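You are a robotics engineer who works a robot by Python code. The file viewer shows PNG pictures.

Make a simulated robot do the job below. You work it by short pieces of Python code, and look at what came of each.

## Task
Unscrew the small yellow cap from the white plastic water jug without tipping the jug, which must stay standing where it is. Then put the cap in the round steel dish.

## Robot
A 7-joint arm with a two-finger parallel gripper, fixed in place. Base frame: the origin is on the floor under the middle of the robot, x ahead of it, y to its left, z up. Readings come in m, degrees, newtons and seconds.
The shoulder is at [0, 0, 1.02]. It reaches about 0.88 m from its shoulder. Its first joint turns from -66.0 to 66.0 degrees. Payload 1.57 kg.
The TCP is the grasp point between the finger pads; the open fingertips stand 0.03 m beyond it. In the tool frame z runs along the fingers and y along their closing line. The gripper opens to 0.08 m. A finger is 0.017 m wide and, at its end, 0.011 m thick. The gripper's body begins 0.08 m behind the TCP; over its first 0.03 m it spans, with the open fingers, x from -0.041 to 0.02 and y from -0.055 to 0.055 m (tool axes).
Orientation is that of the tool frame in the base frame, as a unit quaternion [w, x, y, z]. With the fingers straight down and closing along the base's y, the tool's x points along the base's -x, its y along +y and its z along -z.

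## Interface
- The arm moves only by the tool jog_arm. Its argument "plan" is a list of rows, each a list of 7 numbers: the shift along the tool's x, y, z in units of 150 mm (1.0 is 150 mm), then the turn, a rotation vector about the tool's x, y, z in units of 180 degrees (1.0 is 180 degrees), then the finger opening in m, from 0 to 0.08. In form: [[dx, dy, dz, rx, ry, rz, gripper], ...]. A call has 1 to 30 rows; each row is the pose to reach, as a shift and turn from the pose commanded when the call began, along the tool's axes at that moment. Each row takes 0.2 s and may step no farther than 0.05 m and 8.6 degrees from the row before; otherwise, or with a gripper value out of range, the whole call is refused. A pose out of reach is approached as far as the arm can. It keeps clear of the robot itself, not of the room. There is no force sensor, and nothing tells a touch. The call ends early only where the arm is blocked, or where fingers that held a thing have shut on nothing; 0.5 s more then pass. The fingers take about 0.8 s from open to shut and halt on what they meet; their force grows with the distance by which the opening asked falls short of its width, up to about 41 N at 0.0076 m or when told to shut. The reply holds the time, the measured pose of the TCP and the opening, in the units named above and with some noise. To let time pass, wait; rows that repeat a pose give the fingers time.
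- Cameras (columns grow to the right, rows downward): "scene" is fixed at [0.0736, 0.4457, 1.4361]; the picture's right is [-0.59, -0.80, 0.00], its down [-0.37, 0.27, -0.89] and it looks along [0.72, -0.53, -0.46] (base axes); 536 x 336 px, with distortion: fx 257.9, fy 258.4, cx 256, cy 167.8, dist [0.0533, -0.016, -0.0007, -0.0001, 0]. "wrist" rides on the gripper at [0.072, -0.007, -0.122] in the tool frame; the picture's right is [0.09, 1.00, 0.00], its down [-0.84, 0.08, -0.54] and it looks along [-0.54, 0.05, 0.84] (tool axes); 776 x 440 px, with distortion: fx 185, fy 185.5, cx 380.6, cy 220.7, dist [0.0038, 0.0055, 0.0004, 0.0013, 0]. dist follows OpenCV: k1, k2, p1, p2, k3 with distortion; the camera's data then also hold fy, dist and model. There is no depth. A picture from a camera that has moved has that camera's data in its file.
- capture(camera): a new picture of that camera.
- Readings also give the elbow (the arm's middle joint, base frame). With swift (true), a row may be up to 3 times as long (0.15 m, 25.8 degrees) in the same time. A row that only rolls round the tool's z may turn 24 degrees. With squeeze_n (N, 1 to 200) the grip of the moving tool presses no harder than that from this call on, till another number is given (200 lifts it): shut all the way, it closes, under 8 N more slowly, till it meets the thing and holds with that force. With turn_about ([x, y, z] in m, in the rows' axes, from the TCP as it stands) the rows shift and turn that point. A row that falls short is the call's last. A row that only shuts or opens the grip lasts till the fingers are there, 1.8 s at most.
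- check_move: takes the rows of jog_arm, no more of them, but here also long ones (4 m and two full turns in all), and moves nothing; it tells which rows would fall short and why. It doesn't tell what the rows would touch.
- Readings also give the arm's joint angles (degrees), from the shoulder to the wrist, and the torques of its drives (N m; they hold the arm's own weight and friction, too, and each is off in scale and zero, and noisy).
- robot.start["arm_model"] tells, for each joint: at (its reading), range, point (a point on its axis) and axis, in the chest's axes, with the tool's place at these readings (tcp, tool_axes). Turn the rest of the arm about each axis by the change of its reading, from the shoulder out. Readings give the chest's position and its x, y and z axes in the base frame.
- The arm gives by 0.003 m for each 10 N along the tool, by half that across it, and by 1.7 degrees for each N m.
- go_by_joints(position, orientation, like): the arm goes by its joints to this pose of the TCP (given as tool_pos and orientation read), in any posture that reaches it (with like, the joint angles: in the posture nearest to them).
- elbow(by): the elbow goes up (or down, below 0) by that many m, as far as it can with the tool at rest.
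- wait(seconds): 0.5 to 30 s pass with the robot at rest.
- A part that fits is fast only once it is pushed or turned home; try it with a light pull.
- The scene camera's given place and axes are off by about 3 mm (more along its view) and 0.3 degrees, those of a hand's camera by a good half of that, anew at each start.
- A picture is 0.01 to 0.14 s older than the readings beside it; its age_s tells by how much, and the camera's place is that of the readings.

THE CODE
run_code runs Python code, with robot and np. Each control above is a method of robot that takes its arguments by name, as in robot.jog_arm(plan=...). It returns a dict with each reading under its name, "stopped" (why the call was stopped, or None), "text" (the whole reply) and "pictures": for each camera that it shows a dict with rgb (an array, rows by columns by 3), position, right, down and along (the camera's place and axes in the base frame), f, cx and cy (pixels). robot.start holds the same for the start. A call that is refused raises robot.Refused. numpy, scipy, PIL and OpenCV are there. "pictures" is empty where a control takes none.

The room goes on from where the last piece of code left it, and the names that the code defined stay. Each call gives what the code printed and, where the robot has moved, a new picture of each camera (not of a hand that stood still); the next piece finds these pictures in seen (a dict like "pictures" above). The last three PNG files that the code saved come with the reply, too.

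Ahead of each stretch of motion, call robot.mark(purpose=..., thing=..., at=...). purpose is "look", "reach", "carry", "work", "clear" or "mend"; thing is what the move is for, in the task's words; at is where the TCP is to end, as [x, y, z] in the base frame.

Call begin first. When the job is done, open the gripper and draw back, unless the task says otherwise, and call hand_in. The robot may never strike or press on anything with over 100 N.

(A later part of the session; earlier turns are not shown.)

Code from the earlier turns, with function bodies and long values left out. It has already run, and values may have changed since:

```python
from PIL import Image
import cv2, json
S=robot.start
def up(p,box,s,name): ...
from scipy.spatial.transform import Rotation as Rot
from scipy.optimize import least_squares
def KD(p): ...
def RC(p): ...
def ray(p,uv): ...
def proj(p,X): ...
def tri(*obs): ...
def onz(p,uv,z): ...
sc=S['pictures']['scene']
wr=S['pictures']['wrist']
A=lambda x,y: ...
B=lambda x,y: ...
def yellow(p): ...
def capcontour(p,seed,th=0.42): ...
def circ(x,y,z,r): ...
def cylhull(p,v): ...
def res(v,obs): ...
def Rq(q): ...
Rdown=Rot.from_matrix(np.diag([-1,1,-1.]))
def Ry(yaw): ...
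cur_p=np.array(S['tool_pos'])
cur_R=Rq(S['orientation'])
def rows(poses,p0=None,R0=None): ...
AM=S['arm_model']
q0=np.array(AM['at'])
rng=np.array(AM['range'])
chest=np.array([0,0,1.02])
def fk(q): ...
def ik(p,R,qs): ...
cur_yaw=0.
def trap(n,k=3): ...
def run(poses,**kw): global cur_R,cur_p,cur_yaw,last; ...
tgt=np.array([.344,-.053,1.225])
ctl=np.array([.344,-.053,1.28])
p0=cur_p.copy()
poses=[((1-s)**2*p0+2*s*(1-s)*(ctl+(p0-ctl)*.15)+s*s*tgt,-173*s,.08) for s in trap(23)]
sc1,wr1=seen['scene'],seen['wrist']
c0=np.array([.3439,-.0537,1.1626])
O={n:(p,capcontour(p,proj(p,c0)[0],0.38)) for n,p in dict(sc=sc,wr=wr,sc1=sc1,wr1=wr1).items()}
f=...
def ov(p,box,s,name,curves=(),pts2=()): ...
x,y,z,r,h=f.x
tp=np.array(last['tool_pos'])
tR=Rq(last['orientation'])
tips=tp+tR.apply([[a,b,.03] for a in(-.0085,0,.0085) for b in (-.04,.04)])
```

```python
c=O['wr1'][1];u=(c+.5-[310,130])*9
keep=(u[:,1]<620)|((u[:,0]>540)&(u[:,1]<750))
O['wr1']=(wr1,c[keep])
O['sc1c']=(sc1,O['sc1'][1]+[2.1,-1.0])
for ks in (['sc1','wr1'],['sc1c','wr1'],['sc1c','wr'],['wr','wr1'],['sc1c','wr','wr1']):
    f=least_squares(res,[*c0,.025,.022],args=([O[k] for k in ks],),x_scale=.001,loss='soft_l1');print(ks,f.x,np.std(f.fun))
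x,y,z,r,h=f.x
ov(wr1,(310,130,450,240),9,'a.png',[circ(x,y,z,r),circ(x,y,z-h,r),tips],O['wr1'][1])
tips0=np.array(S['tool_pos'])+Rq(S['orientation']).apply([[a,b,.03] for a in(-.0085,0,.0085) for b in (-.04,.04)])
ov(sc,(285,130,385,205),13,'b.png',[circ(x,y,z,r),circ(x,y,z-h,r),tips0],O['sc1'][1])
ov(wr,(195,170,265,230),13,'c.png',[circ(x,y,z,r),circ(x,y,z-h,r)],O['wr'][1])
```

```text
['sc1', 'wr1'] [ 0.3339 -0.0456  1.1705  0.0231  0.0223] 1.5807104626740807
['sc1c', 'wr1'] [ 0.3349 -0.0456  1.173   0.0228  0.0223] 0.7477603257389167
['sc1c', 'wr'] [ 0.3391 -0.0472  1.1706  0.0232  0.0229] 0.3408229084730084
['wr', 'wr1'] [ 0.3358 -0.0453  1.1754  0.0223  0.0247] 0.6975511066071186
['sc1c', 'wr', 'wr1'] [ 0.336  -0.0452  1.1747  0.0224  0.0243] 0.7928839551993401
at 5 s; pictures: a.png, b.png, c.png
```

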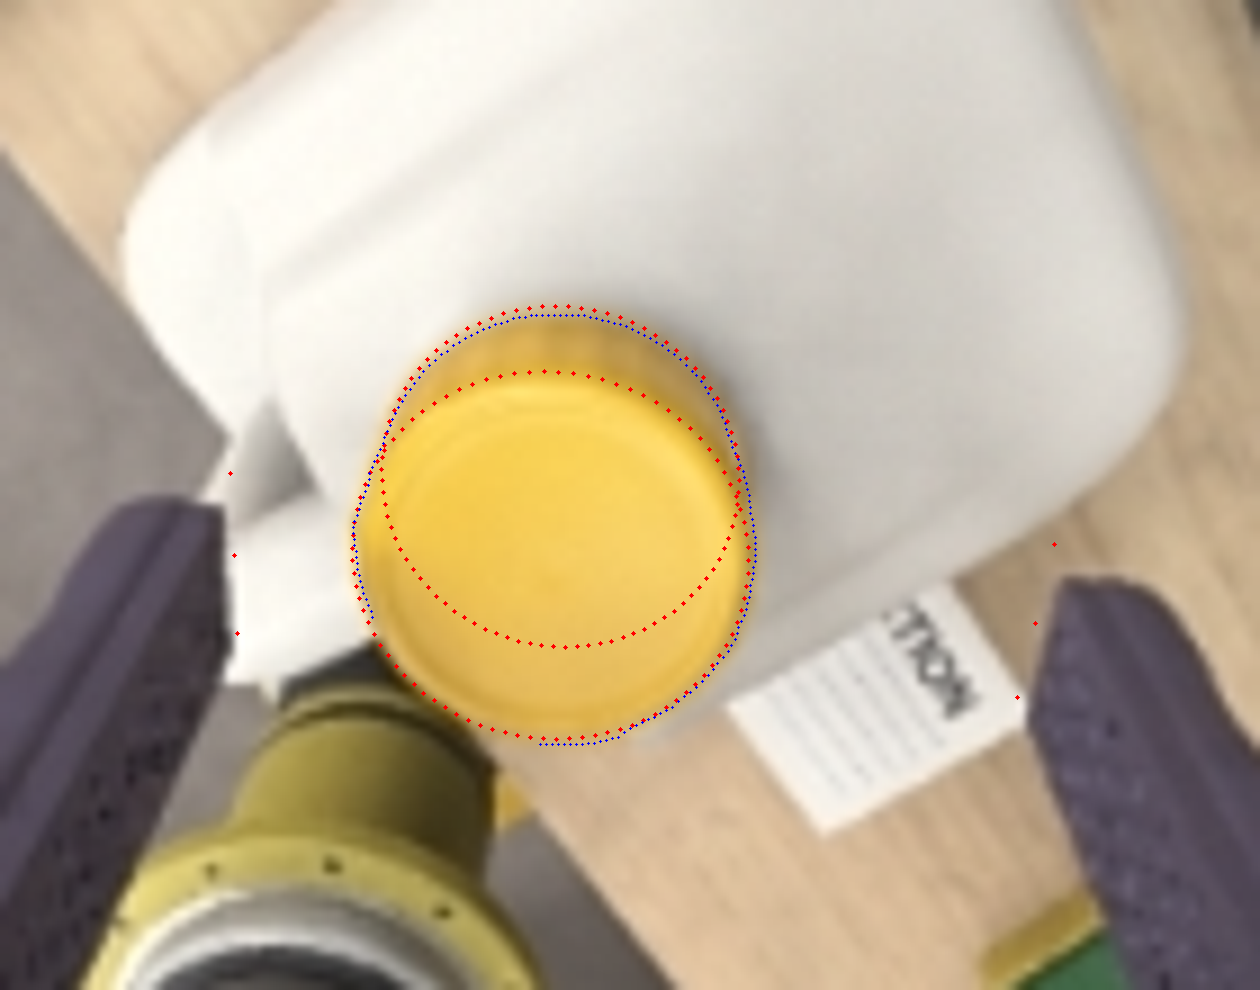

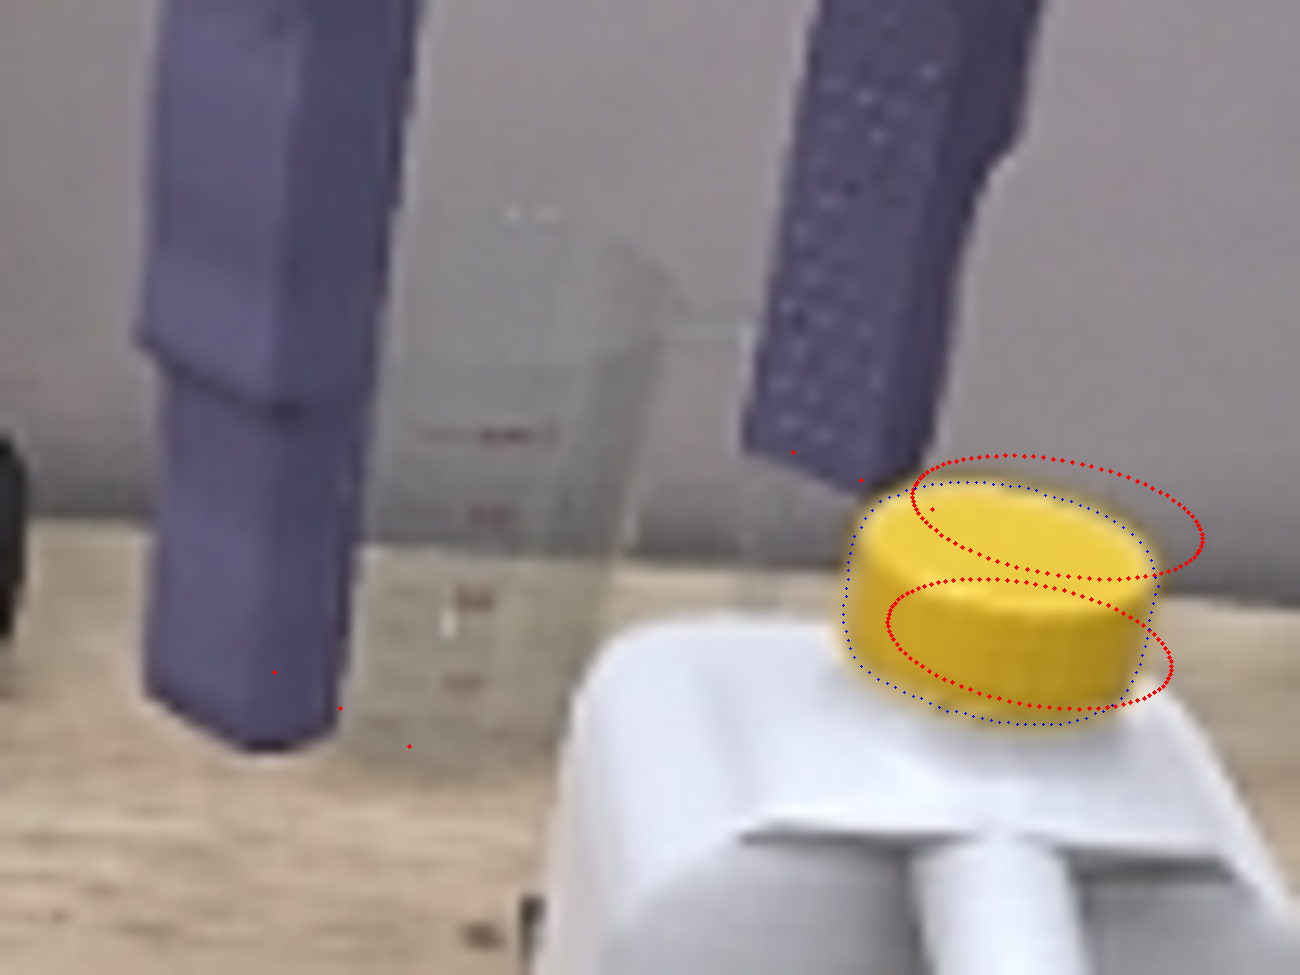

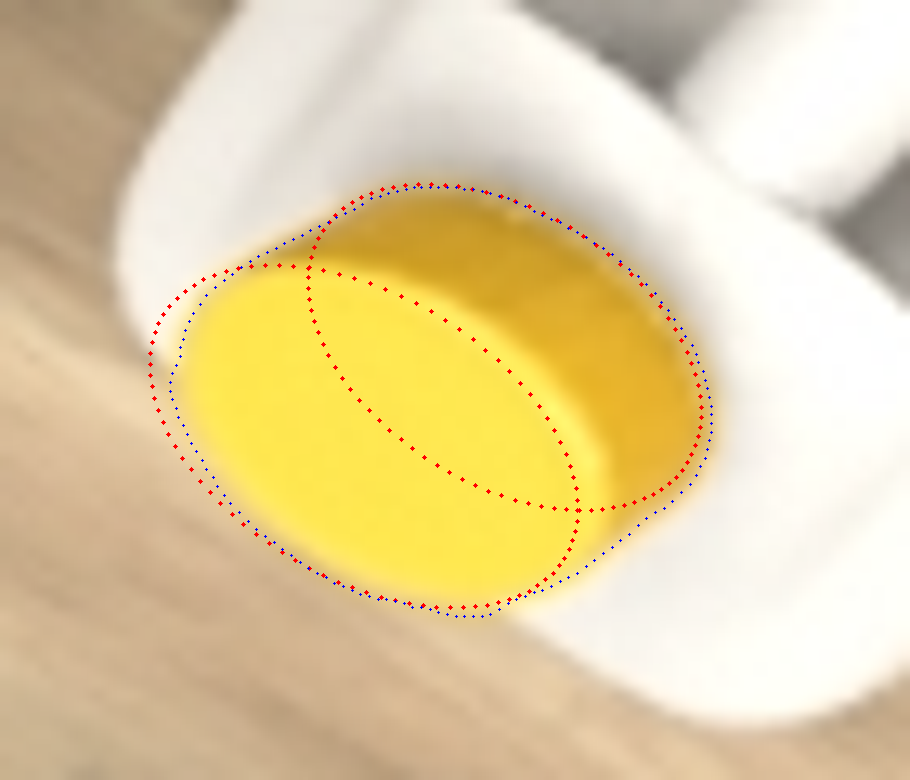

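```python
caps=[robot.capture(camera='wrist') for i in range(5)]
for c in caps: print(c.get('tool_pos'),c.get('orientation'),c['pictures']['wrist']['position'],c.get('clock'))
up(wr1,(150,0,400,170),6,'a.png')
up(wr1,(370,130,530,280),8,'b.png')
up(wr,(50,0,300,170),6,'c.png')
```

```text
None None [ 0.4145 -0.0401  1.3483] None
None None [ 0.4145 -0.0401  1.3483] None
None None [ 0.4145 -0.0401  1.3483] None
None None [ 0.4145 -0.0401  1.3483] None
None None [ 0.4145 -0.0401  1.3483] None
at 5 s; pictures: a.png, b.png, c.png
```

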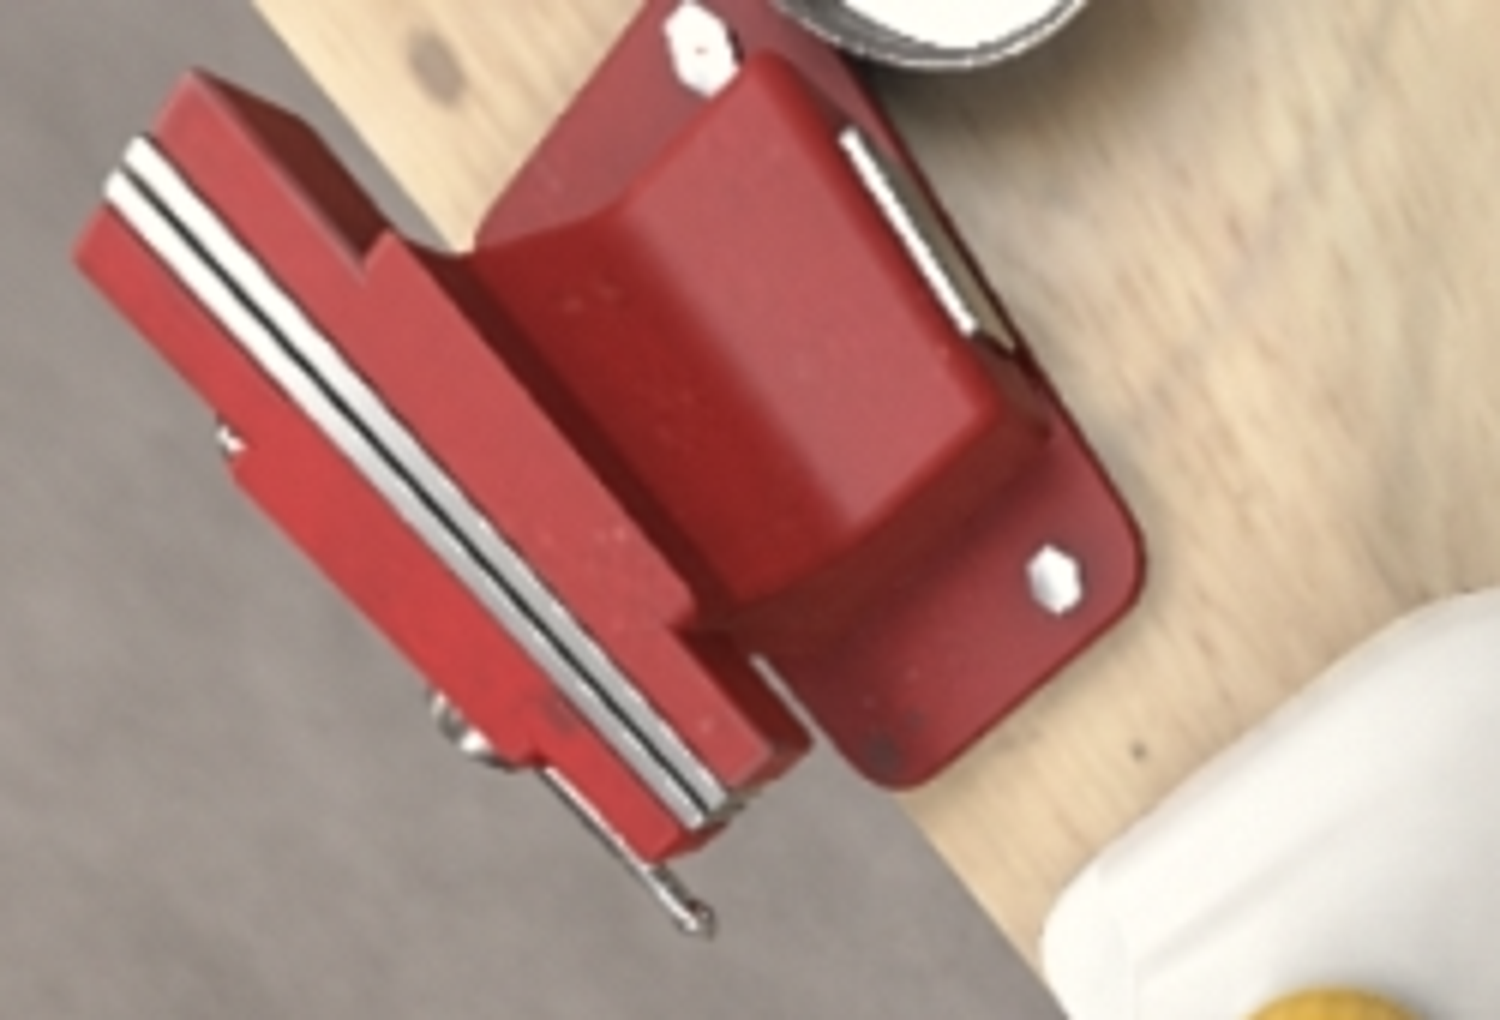

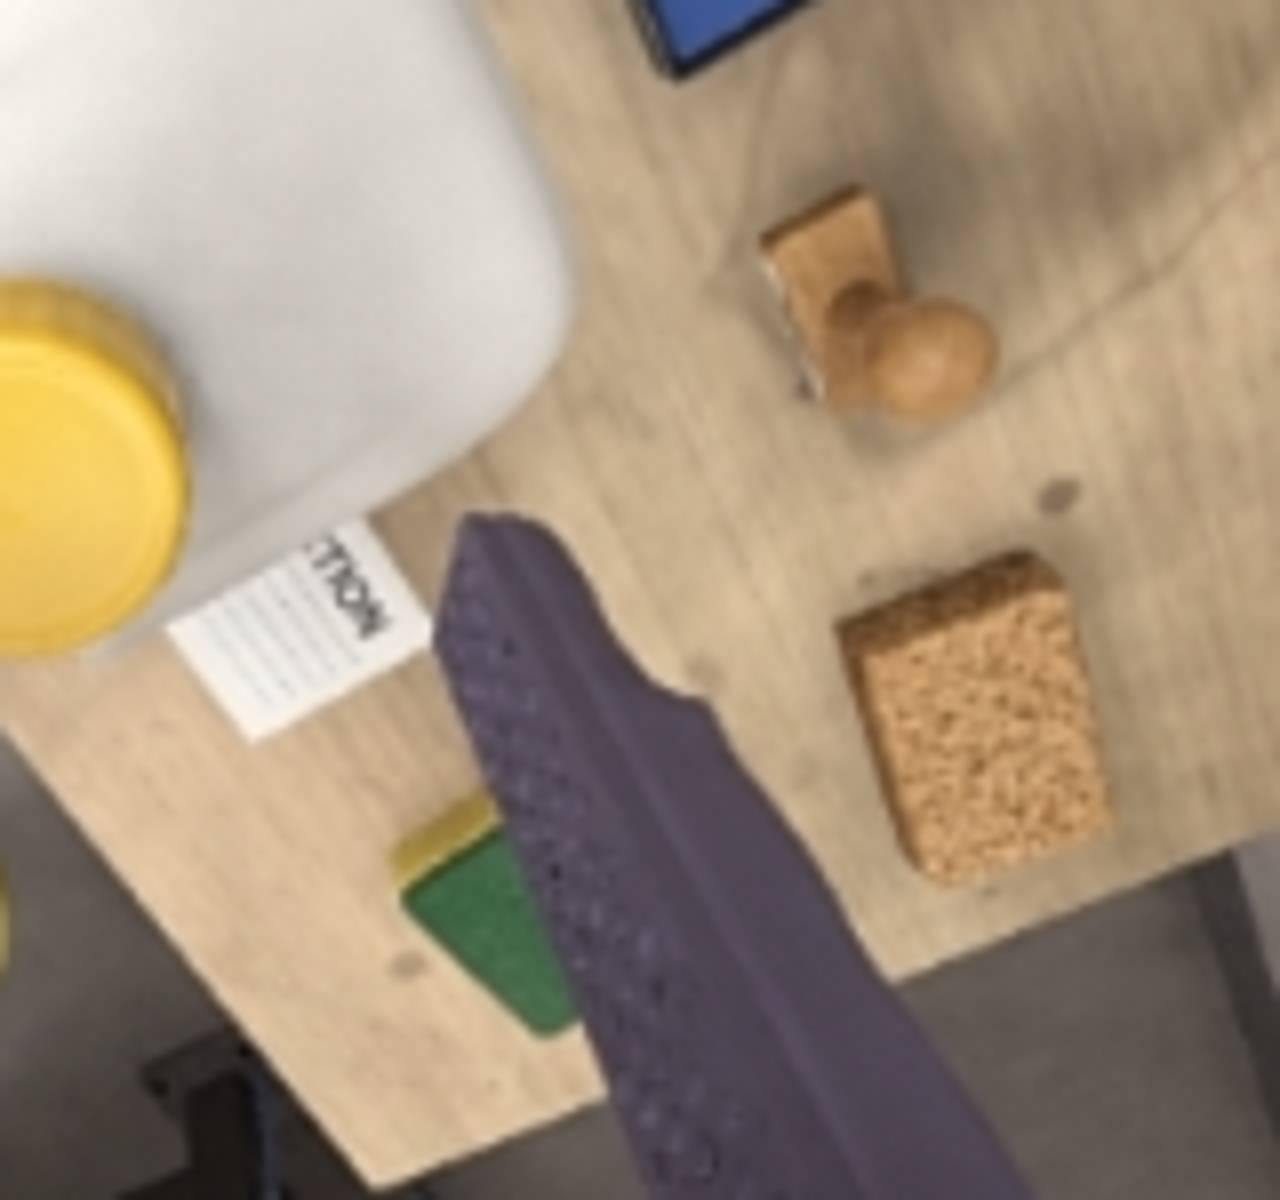

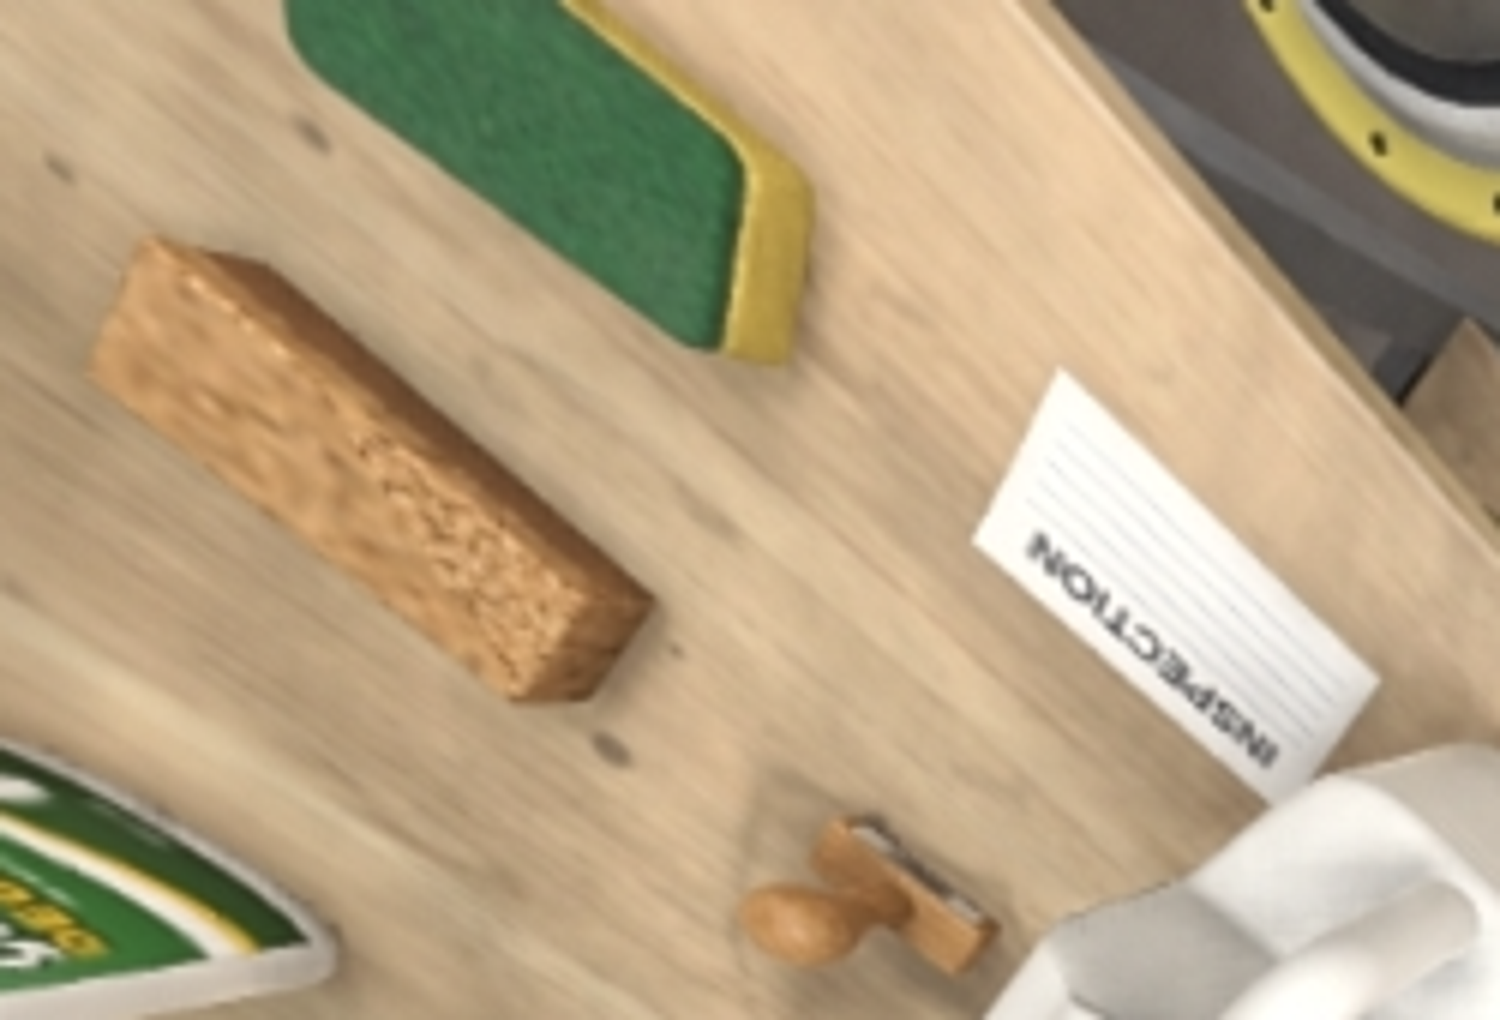

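```python
def C(x0,y0,s): return lambda x,y:np.array([x0+x/s-.5,y0+y/s-.5])
A=C(190,130,5);B=C(160,60,5);W1a=C(150,0,6);W1b=C(370,130,8);W0c=C(50,0,6);W0d=C(310,150,10);Sd=C(205,195,12)
pts={
'paper1':dict(s=A(1276,816),w0=W0c(1061,366),w1=W1b(251,745)),
'paper2':dict(s=A(1197,686),w0=W0c(972,542)),
'paper3':dict(s=A(987,785),w0=W0c(1382,681)),
'knot':dict(s=A(1168,467),w0=W0c(610,749),w1=W1b(1059,496)),
'dot':dict(s=A(630,713),w0=W0d(165,186),w1=W1a(1138,751)),
'knot2':dict(s=A(111,676),w0=W0d(795,752),w1=W1a(436,68)),
'stamp':dict(s=A(1036,411),w0=W0c(800,925),w1=W1b(934,358)),
'jaw1':dict(s=Sd(360,662),w0=W0d(806,700),w1=W1a(117,165)),
'jaw2':dict(s=Sd(1150,748),w0=W0d(420,290),w1=W1a(714,818)),
'stain':dict(s=A(535,806),w0=W0d(458,165),w1=W1a(880,748)),
'bolt1':dict(w0=W0d(562,676),w1=W1a(702,48)),
'bolt2':dict(w0=W0d(256,372),w1=W1a(1055,579)),
'vend':dict(s=A(558,933),w0=B(1083,438),w1=W1a(697,917)),
'dish':dict(s=Sd(474,455),w0=W0d(407,843)),
}
table=['paper1','paper2','paper3','knot','dot','knot2']
Rwt=Rdown.inv().as_matrix()@RC(wr);twt=np.array([.072,-.0074,-.1218])
def toolof(w):
    R=Rot.from_matrix(RC(w)@Rwt.T);return w['position']-R.apply(twt),R
def adj(p,d):
    q=dict(p);R=RC(p);q['position']=p['position']+R@d[:3];R2=R@Rot.from_rotvec(d[3:6]).as_matrix()
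    q['right'],q['down'],q['along']=R2.T;return q
Wf=C(310,130,9);S0=C(285,130,13);S1=C(325,125,13)
names=list(pts)
extra=[]
def ba(v):
    ds,dw,cap,tw,tz,zt=v[:6],v[6:12],v[12:17],v[17],v[18],v[19];X=v[20:].reshape(-1,3)
    cam=dict(s=adj(sc,ds),w0=adj(wr,dw),w1=adj(wr1,dw))
    o=[ds/[.003,.003,.005,.005,.005,.005],dw/[.002,.002,.003,.003,.003,.003],[(tw-.008)/.001,(tz-.0295)/.001]]
    for n,x in zip(names,X):
        for k,uv in pts[n].items(): o.append((proj(cam[k],x)[0]-uv)/.4)
        if n in table:o.append([(x[2]-zt)/.0007])
    def tip(w,a,b):
        p,R=toolof(w);return p+R.apply([a*tw,b*.04,tz])
    for a,b,uv in [(1,-1,Wf(222,508)),(-1,-1,Wf(232,655)),(1,1,Wf(1062,578)),(-1,1,Wf(1028,722))]: o.append((proj(cam['w1'],tip(wr1,a,b))[0]-uv)/.7)
    for w,a,b,uv in [(wr,-1,-1,S0(742,447)),(wr,1,-1,S0(868,499)),(wr,1,1,S0(338,724)),(wr1,1,1,S1(573,360)),(wr1,-1,1,S1(668,390)),(wr1,-1,-1,S1(428,524))]: o.append((proj(cam['s'],tip(w,a,b))[0]-uv)/.6)
    ob=[(cam['s'],O['sc1'][1]),(cam['w0'],O['wr'][1]),(cam['w1'],O['wr1'][1])]+[(adj(p,dw),c) for p,c in extra]
    o.append(res(cap,ob)/1.6)
    return np.concatenate(o)
cam0=dict(s=sc,w0=wr,w1=wr1)
X0=[tri(*[(cam0[k],uv) for k,uv in pts[n].items()])[0] for n in names]
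v0=np.r_[np.zeros(12),.336,-.045,1.173,.0228,.022,.008,.03,.9,np.ravel(X0)]
F=least_squares(ba,v0,x_scale=.001,loss='soft_l1');v=F.x
sd=np.sqrt(np.diag(np.linalg.inv(F.jac.T@F.jac)))
print(v[:6],v[6:12],'\ncap',v[12:17],sd[12:17],v[17:20]);print(np.round(F.fun[:115],1))
for n,x in zip(names,v[20:].reshape(-1,3)):print(n,x)
p_,R_=toolof(wr1);print(p_,np.degrees((R_*cur_R.inv()).as_rotvec()))
```

```text
[ 0.0036  0.0013  0.0007  0.0052  0.006  -0.0011] [ 0.0007 -0.0012  0.0007  0.0004 -0.004   0.0019] 
cap [ 0.3356 -0.0454  1.1727  0.0228  0.0231] [0.0003 0.0003 0.0013 0.0002 0.0007] [0.0079 0.0292 0.9063]
[  1.2   0.4   0.1   1.    1.2  -0.2   0.4  -0.6   0.2   0.1  -1.3   0.6
  -0.1  -0.3   0.2   0.4  -0.1   0.1   0.1  -0.4   0.3  -0.5  -0.3  -0.
  -0.5  -0.1  -1.3   0.   -0.4  -0.8   0.    0.1  -0.5  -0.1   0.6  -0.3
   0.6  -0.3   0.2  -1.2  -0.    0.6  -0.6   0.7  -0.8  26.5  29.7   2.8
 -30.9   0.5  -2.5   1.   -0.1   0.2  -0.4   0.1  -0.3  -0.3  -0.3  -0.6
   1.    0.5   0.3   0.2   1.9   0.7  -0.7   0.1  -0.6  -0.7  -0.4  -0.1
   0.8   1.3   0.7   1.3  -0.   -0.   -0.   -0.   -0.2  -0.2  -0.1  -0.1
  -1.1   0.1  -0.1   0.5   0.3   1.6   0.    0.    0.    0.    2.3   0.5
   1.8   0.6  -0.3   0.2  -0.4  -0.2  -0.4  -0.4  -0.3  -0.3   0.1   0.5
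   0.2   0.3  -0.5  -0.1   1.    0.2  -0.1]
paper1 [ 0.1427 -0.152   0.9065]
paper2 [ 0.1976 -0.2043  0.9062]
paper3 [ 0.2285 -0.0603  0.9063]
knot [ 0.286  -0.3789  0.906 ]
dot [0.355  0.0415 0.9057]
knot2 [0.4805 0.2385 0.907 ]
stamp [ 0.3323 -0.2819  0.9625]
jaw1 [0.4331 0.229  1.0265]
jaw2 [0.3332 0.1287 1.0259]
stain [0.339  0.1261 0.917 ]
bolt1 [0.4958 0.1613 0.9229]
bolt2 [0.4011 0.0681 0.9215]
vend [0.2778 0.1784 0.949 ]
dish [0.5726 0.1109 0.9152]
[ 0.3438 -0.0548  1.2264] [ 0.3834  0.0092 -0.4705]
at 5 s; pictures: none, as the robot has not moved
```

```python
del pts['knot2']['s']
F=least_squares(ba,v,x_scale=.001,loss='soft_l1');v=F.x;print(v[12:20])
robot.mark(purpose='reach',thing='small yellow cap',at=[.3356,-.0454,1.185])
p0=cur_p.copy();t=np.array([.335,-.045,1.1838])
poses=[(np.r_[p0[:2]+(t-p0)[:2]*a,p0[2]+(t-p0)[2]*b],-173,g) for a,b,g in [(.4,.1,.075),(.8,.3,.07),(1,.55,.065),(1,.8,.06),(1,.95,.06),(1,1,.06)]]
r2=run(poses)
```

```text
[ 0.3356 -0.0454  1.1728  0.0228  0.0231  0.0079  0.0292  0.9056]
clock: 6.5
tool_pos: [0.3339, -0.0444, 1.1854]
orientation: [0.001, 0.998, 0.061, 0.002]
finger_gap: 0.0597
joint angles: [7.7, 4.5, -3.6, 91.3, 0.1, 87.5, 165.3]
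joint torques: [0.12, -5.44, -5.72, -4.68, 0.09, -0.01, 0.03]
elbow: [0.0409, -0.0063, 1.3896]
joints allow a turn about the tool's z of: [0.0, -330.0]
chest position: [-0.0001, 0.0004, 1.0201]
chest axes: [[1.0, 0.0, 0.0], [0.0, 1.0, 0.0], [0.0, 0.0, 1.0]]
stopped None err [-0.0011  0.0006  0.0016] [-0.1004 -0.2358 -0.0046]
at 7 s; pictures: scene, wrist
```

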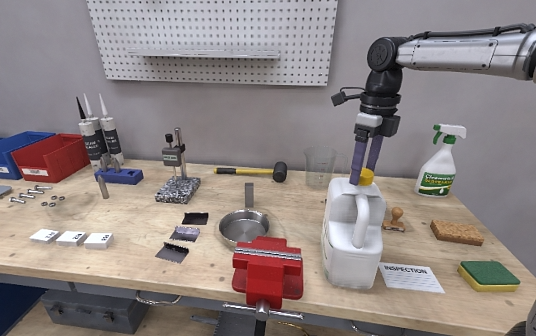

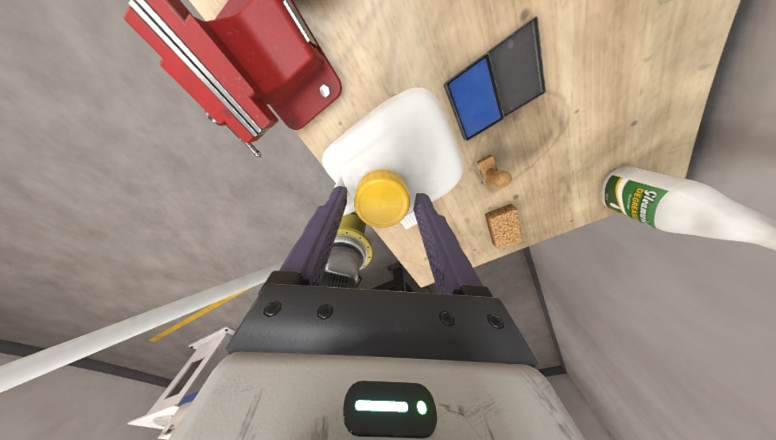

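```python
sc2,wr2=seen['scene'],seen['wrist'];ds,dw=v[:6],v[6:12];cap=v[12:17].copy()
def yellow(p):
    im=p['rgb'].astype(float); return (np.minimum(im[...,0],im[...,1]*1.25)-im[...,2])/(im.max(2)+10)
c=capcontour(wr2,(382,200),.38)
c=c[(c[:,1]<208)|((c[:,0]>380)&(c[:,1]<230))]
w=adj(wr2,dw)
f=least_squares(lambda a:res([a[0],a[1],cap[2],a[2],cap[4]],[(w,c)]),cap[[0,1,3]],x_scale=.001,loss='soft_l1');print(f.x,np.std(f.fun))
tp,tR=toolof(wr2);print(tp,tp+tR.apply([0,0,.02]))
x,y,z,r,h=cap
tips=tp+tR.apply([[a,b,.0295] for a in(-.008,0,.008) for b in (-.03,.03)])
ov(w,(310,140,450,250),9,'a.png',[circ(x,y,z,r),circ(x,y,z-h,r),tips],c)
ov(adj(sc2,ds),(325,135,405,215),13,'b.png',[circ(x,y,z,r)[::3],circ(x,y,z-h,r)[::3],tips])
```

```text
[ 0.3362 -0.0453  0.0229] 0.26823811573997675
[ 0.3345 -0.0455  1.186 ] [ 0.3346 -0.0455  1.166 ]
at 7 s; pictures: a.png, b.png
```

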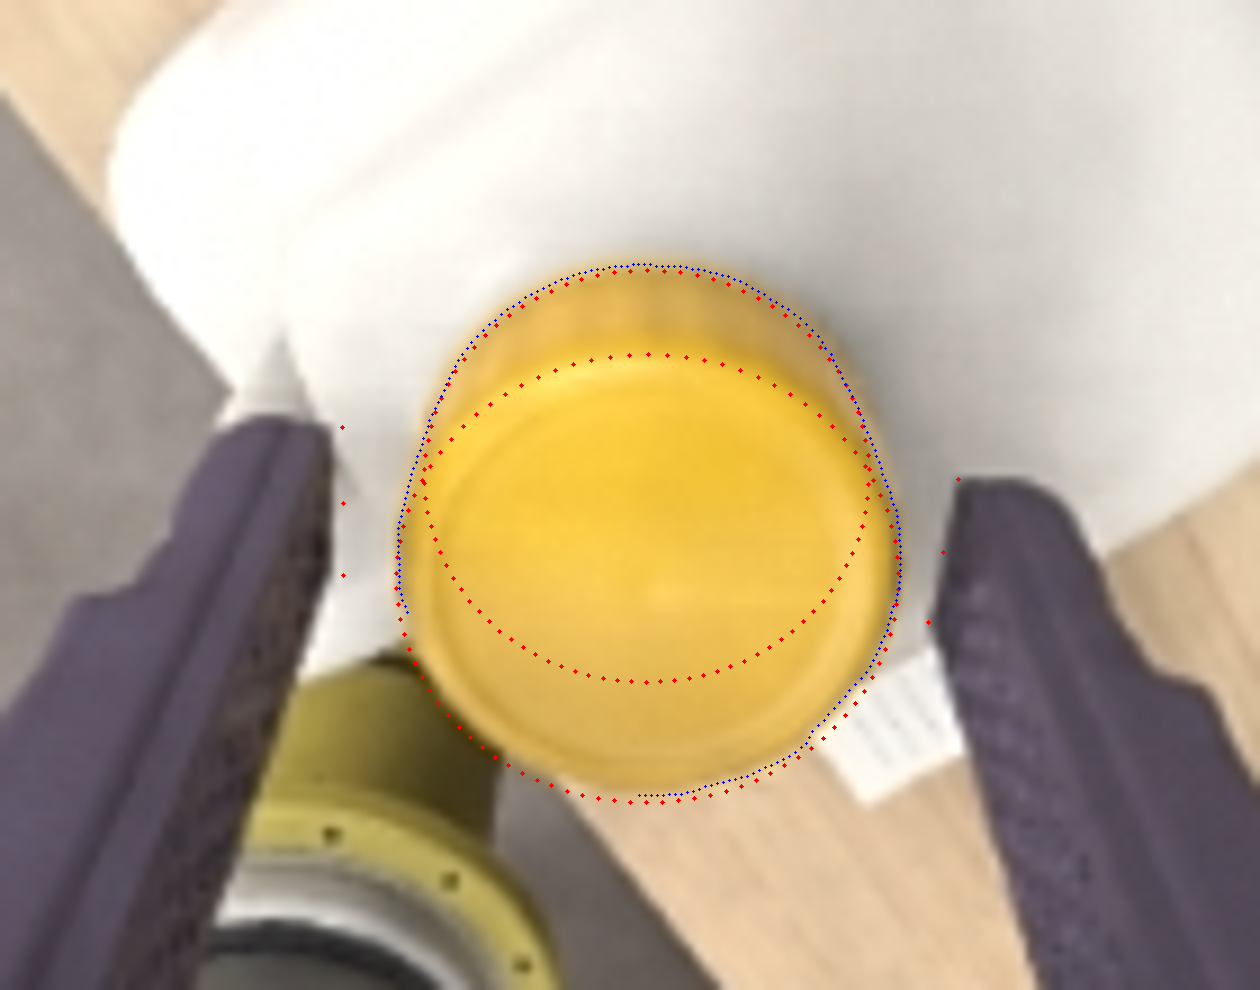

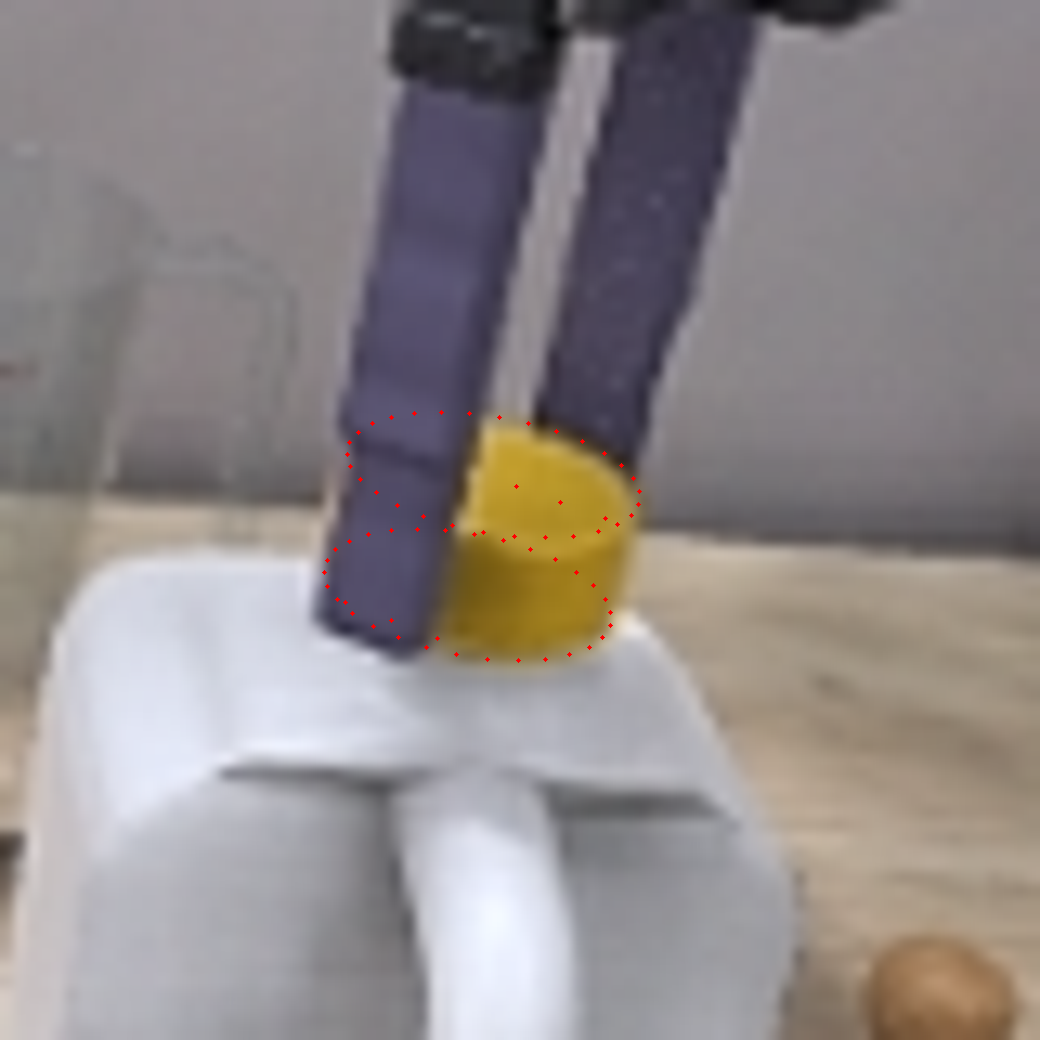

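```python
t=cur_p+[.0013,-.0002,-.0015]
robot.mark(purpose='work',thing='small yellow cap',at=[.336,-.0455,1.1845])
poses=[(t,-173,.052),(t,-173,0.)]+[(t,-173+a,0.) for a in (2,6,10,14,18)]
r3=run(poses)
def jugcmp(p,name='a.png'):
    box=(305,150,405,300)
    a=[np.array(Image.fromarray(q['rgb']).crop(box).resize((600,900),Image.BICUBIC)) for q in (sc1,p)]
    d=np.clip(np.abs(a[0].astype(int)-a[1])*3,0,255).astype(np.uint8)
    Image.fromarray(np.hstack(a+[d])).save(name)
jugcmp(robot.capture(camera='scene')['pictures']['scene'])
```

```text
clock: 8.4
tool_pos: [0.3376, -0.0446, 1.1841]
orientation: [0.0, 0.977, 0.213, 0.002]
finger_gap: 0.0461
joint angles: [7.6, 4.7, -3.3, 90.9, 0.1, 87.4, 147.8]
joint torques: [0.28, -4.98, -5.99, -4.74, 0.0, 0.42, -0.1]
elbow: [0.0474, -0.0037, 1.3881]
joints allow a turn about the tool's z of: [20.0, -320.0]
chest position: [-0.0001, 0.0004, 1.0201]
chest axes: [[1.0, 0.0, 0.0], [0.0, 1.0, 0.0], [0.0, 0.0, 1.0]]
stopped None err [0.0013 0.0006 0.0018] [ 0.0496 -0.2238 -0.4023]
at 8 s; pictures: scene, wrist, a.png
```

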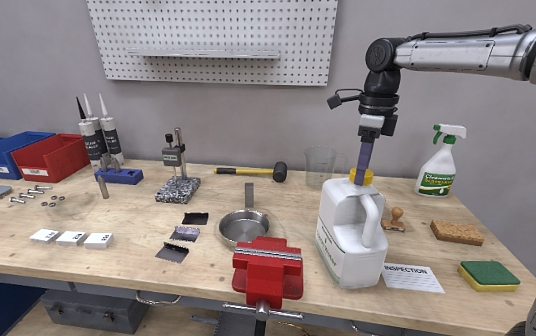

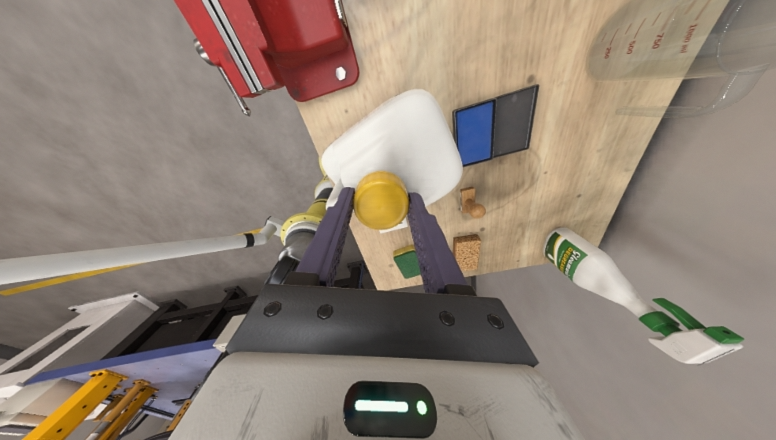

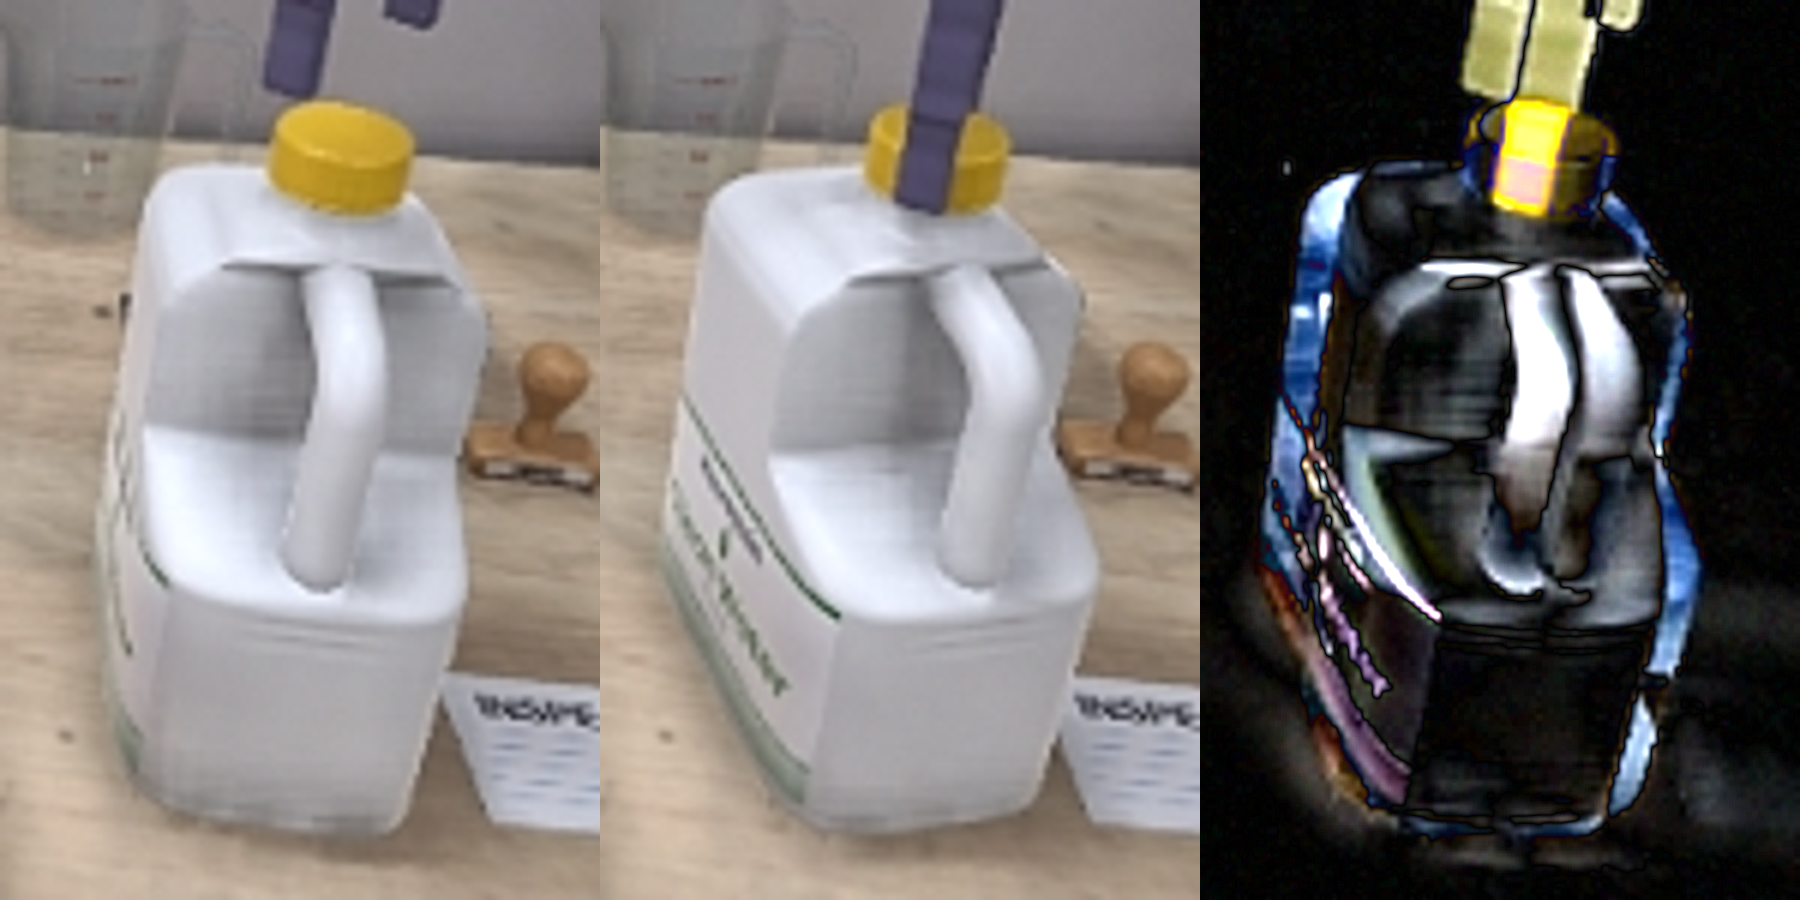

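```python
g0=cur_p.copy()
robot.mark(purpose='mend',thing='white plastic water jug',at=[.336,-.0455,1.184])
g0=g0+[-.0005,0,0]
r4=run([(g0,-173+a,0.) for a in (15,10,5,1.5,0)])
jugcmp(robot.capture(camera='scene')['pictures']['scene'],'b.png')
robot.mark(purpose='work',thing='small yellow cap',at=[.336,-.0455,1.183])
r5=run([(g0-[0,0,d],-173,0.) for d in (.002,.005,.008)])
jugcmp(robot.capture(camera='scene')['pictures']['scene'])
```

```text
clock: 9.7
tool_pos: [0.3369, -0.0444, 1.1835]
orientation: [-0.001, 0.998, 0.061, 0.003]
finger_gap: 0.0461
joint angles: [7.7, 4.6, -3.0, 90.8, 0.2, 87.4, 165.2]
joint torques: [-0.47, -4.98, -6.09, -4.71, 0.03, 0.24, 0.14]
elbow: [0.0461, -0.0036, 1.3889]
joints allow a turn about the tool's z of: [0.0, -330.0]
chest position: [-0.0001, 0.0004, 1.0201]
chest axes: [[1.0, 0.0, 0.0], [0.0, 1.0, 0.0], [0.0, 0.0, 1.0]]
stopped None err [0.0011 0.0008 0.0012] [ 0.1354 -0.3362 -0.0046]
clock: 10.5
tool_pos: [0.3366, -0.0445, 1.1835]
orientation: [-0.002, 0.998, 0.061, 0.004]
finger_gap: 0.0461
joint angles: [7.9, 4.4, -2.9, 90.9, 0.3, 87.2, 165.1]
joint torques: [0.41, -0.88, -0.54, 0.71, -0.11, 0.61, 0.11]
elbow: [0.046, -0.0055, 1.3908]
joints allow a turn about the tool's z of: [0.0, -330.0]
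chest position: [-0.0001, 0.0004, 1.0201]
chest axes: [[1.0, 0.0, 0.0], [0.0, 1.0, 0.0], [0.0, 0.0, 1.0]]
stopped None err [0.0008 0.0007 0.0092] [ 0.2568 -0.4436 -0.0046]
at 11 s; pictures: scene, wrist, b.png, a.png
```

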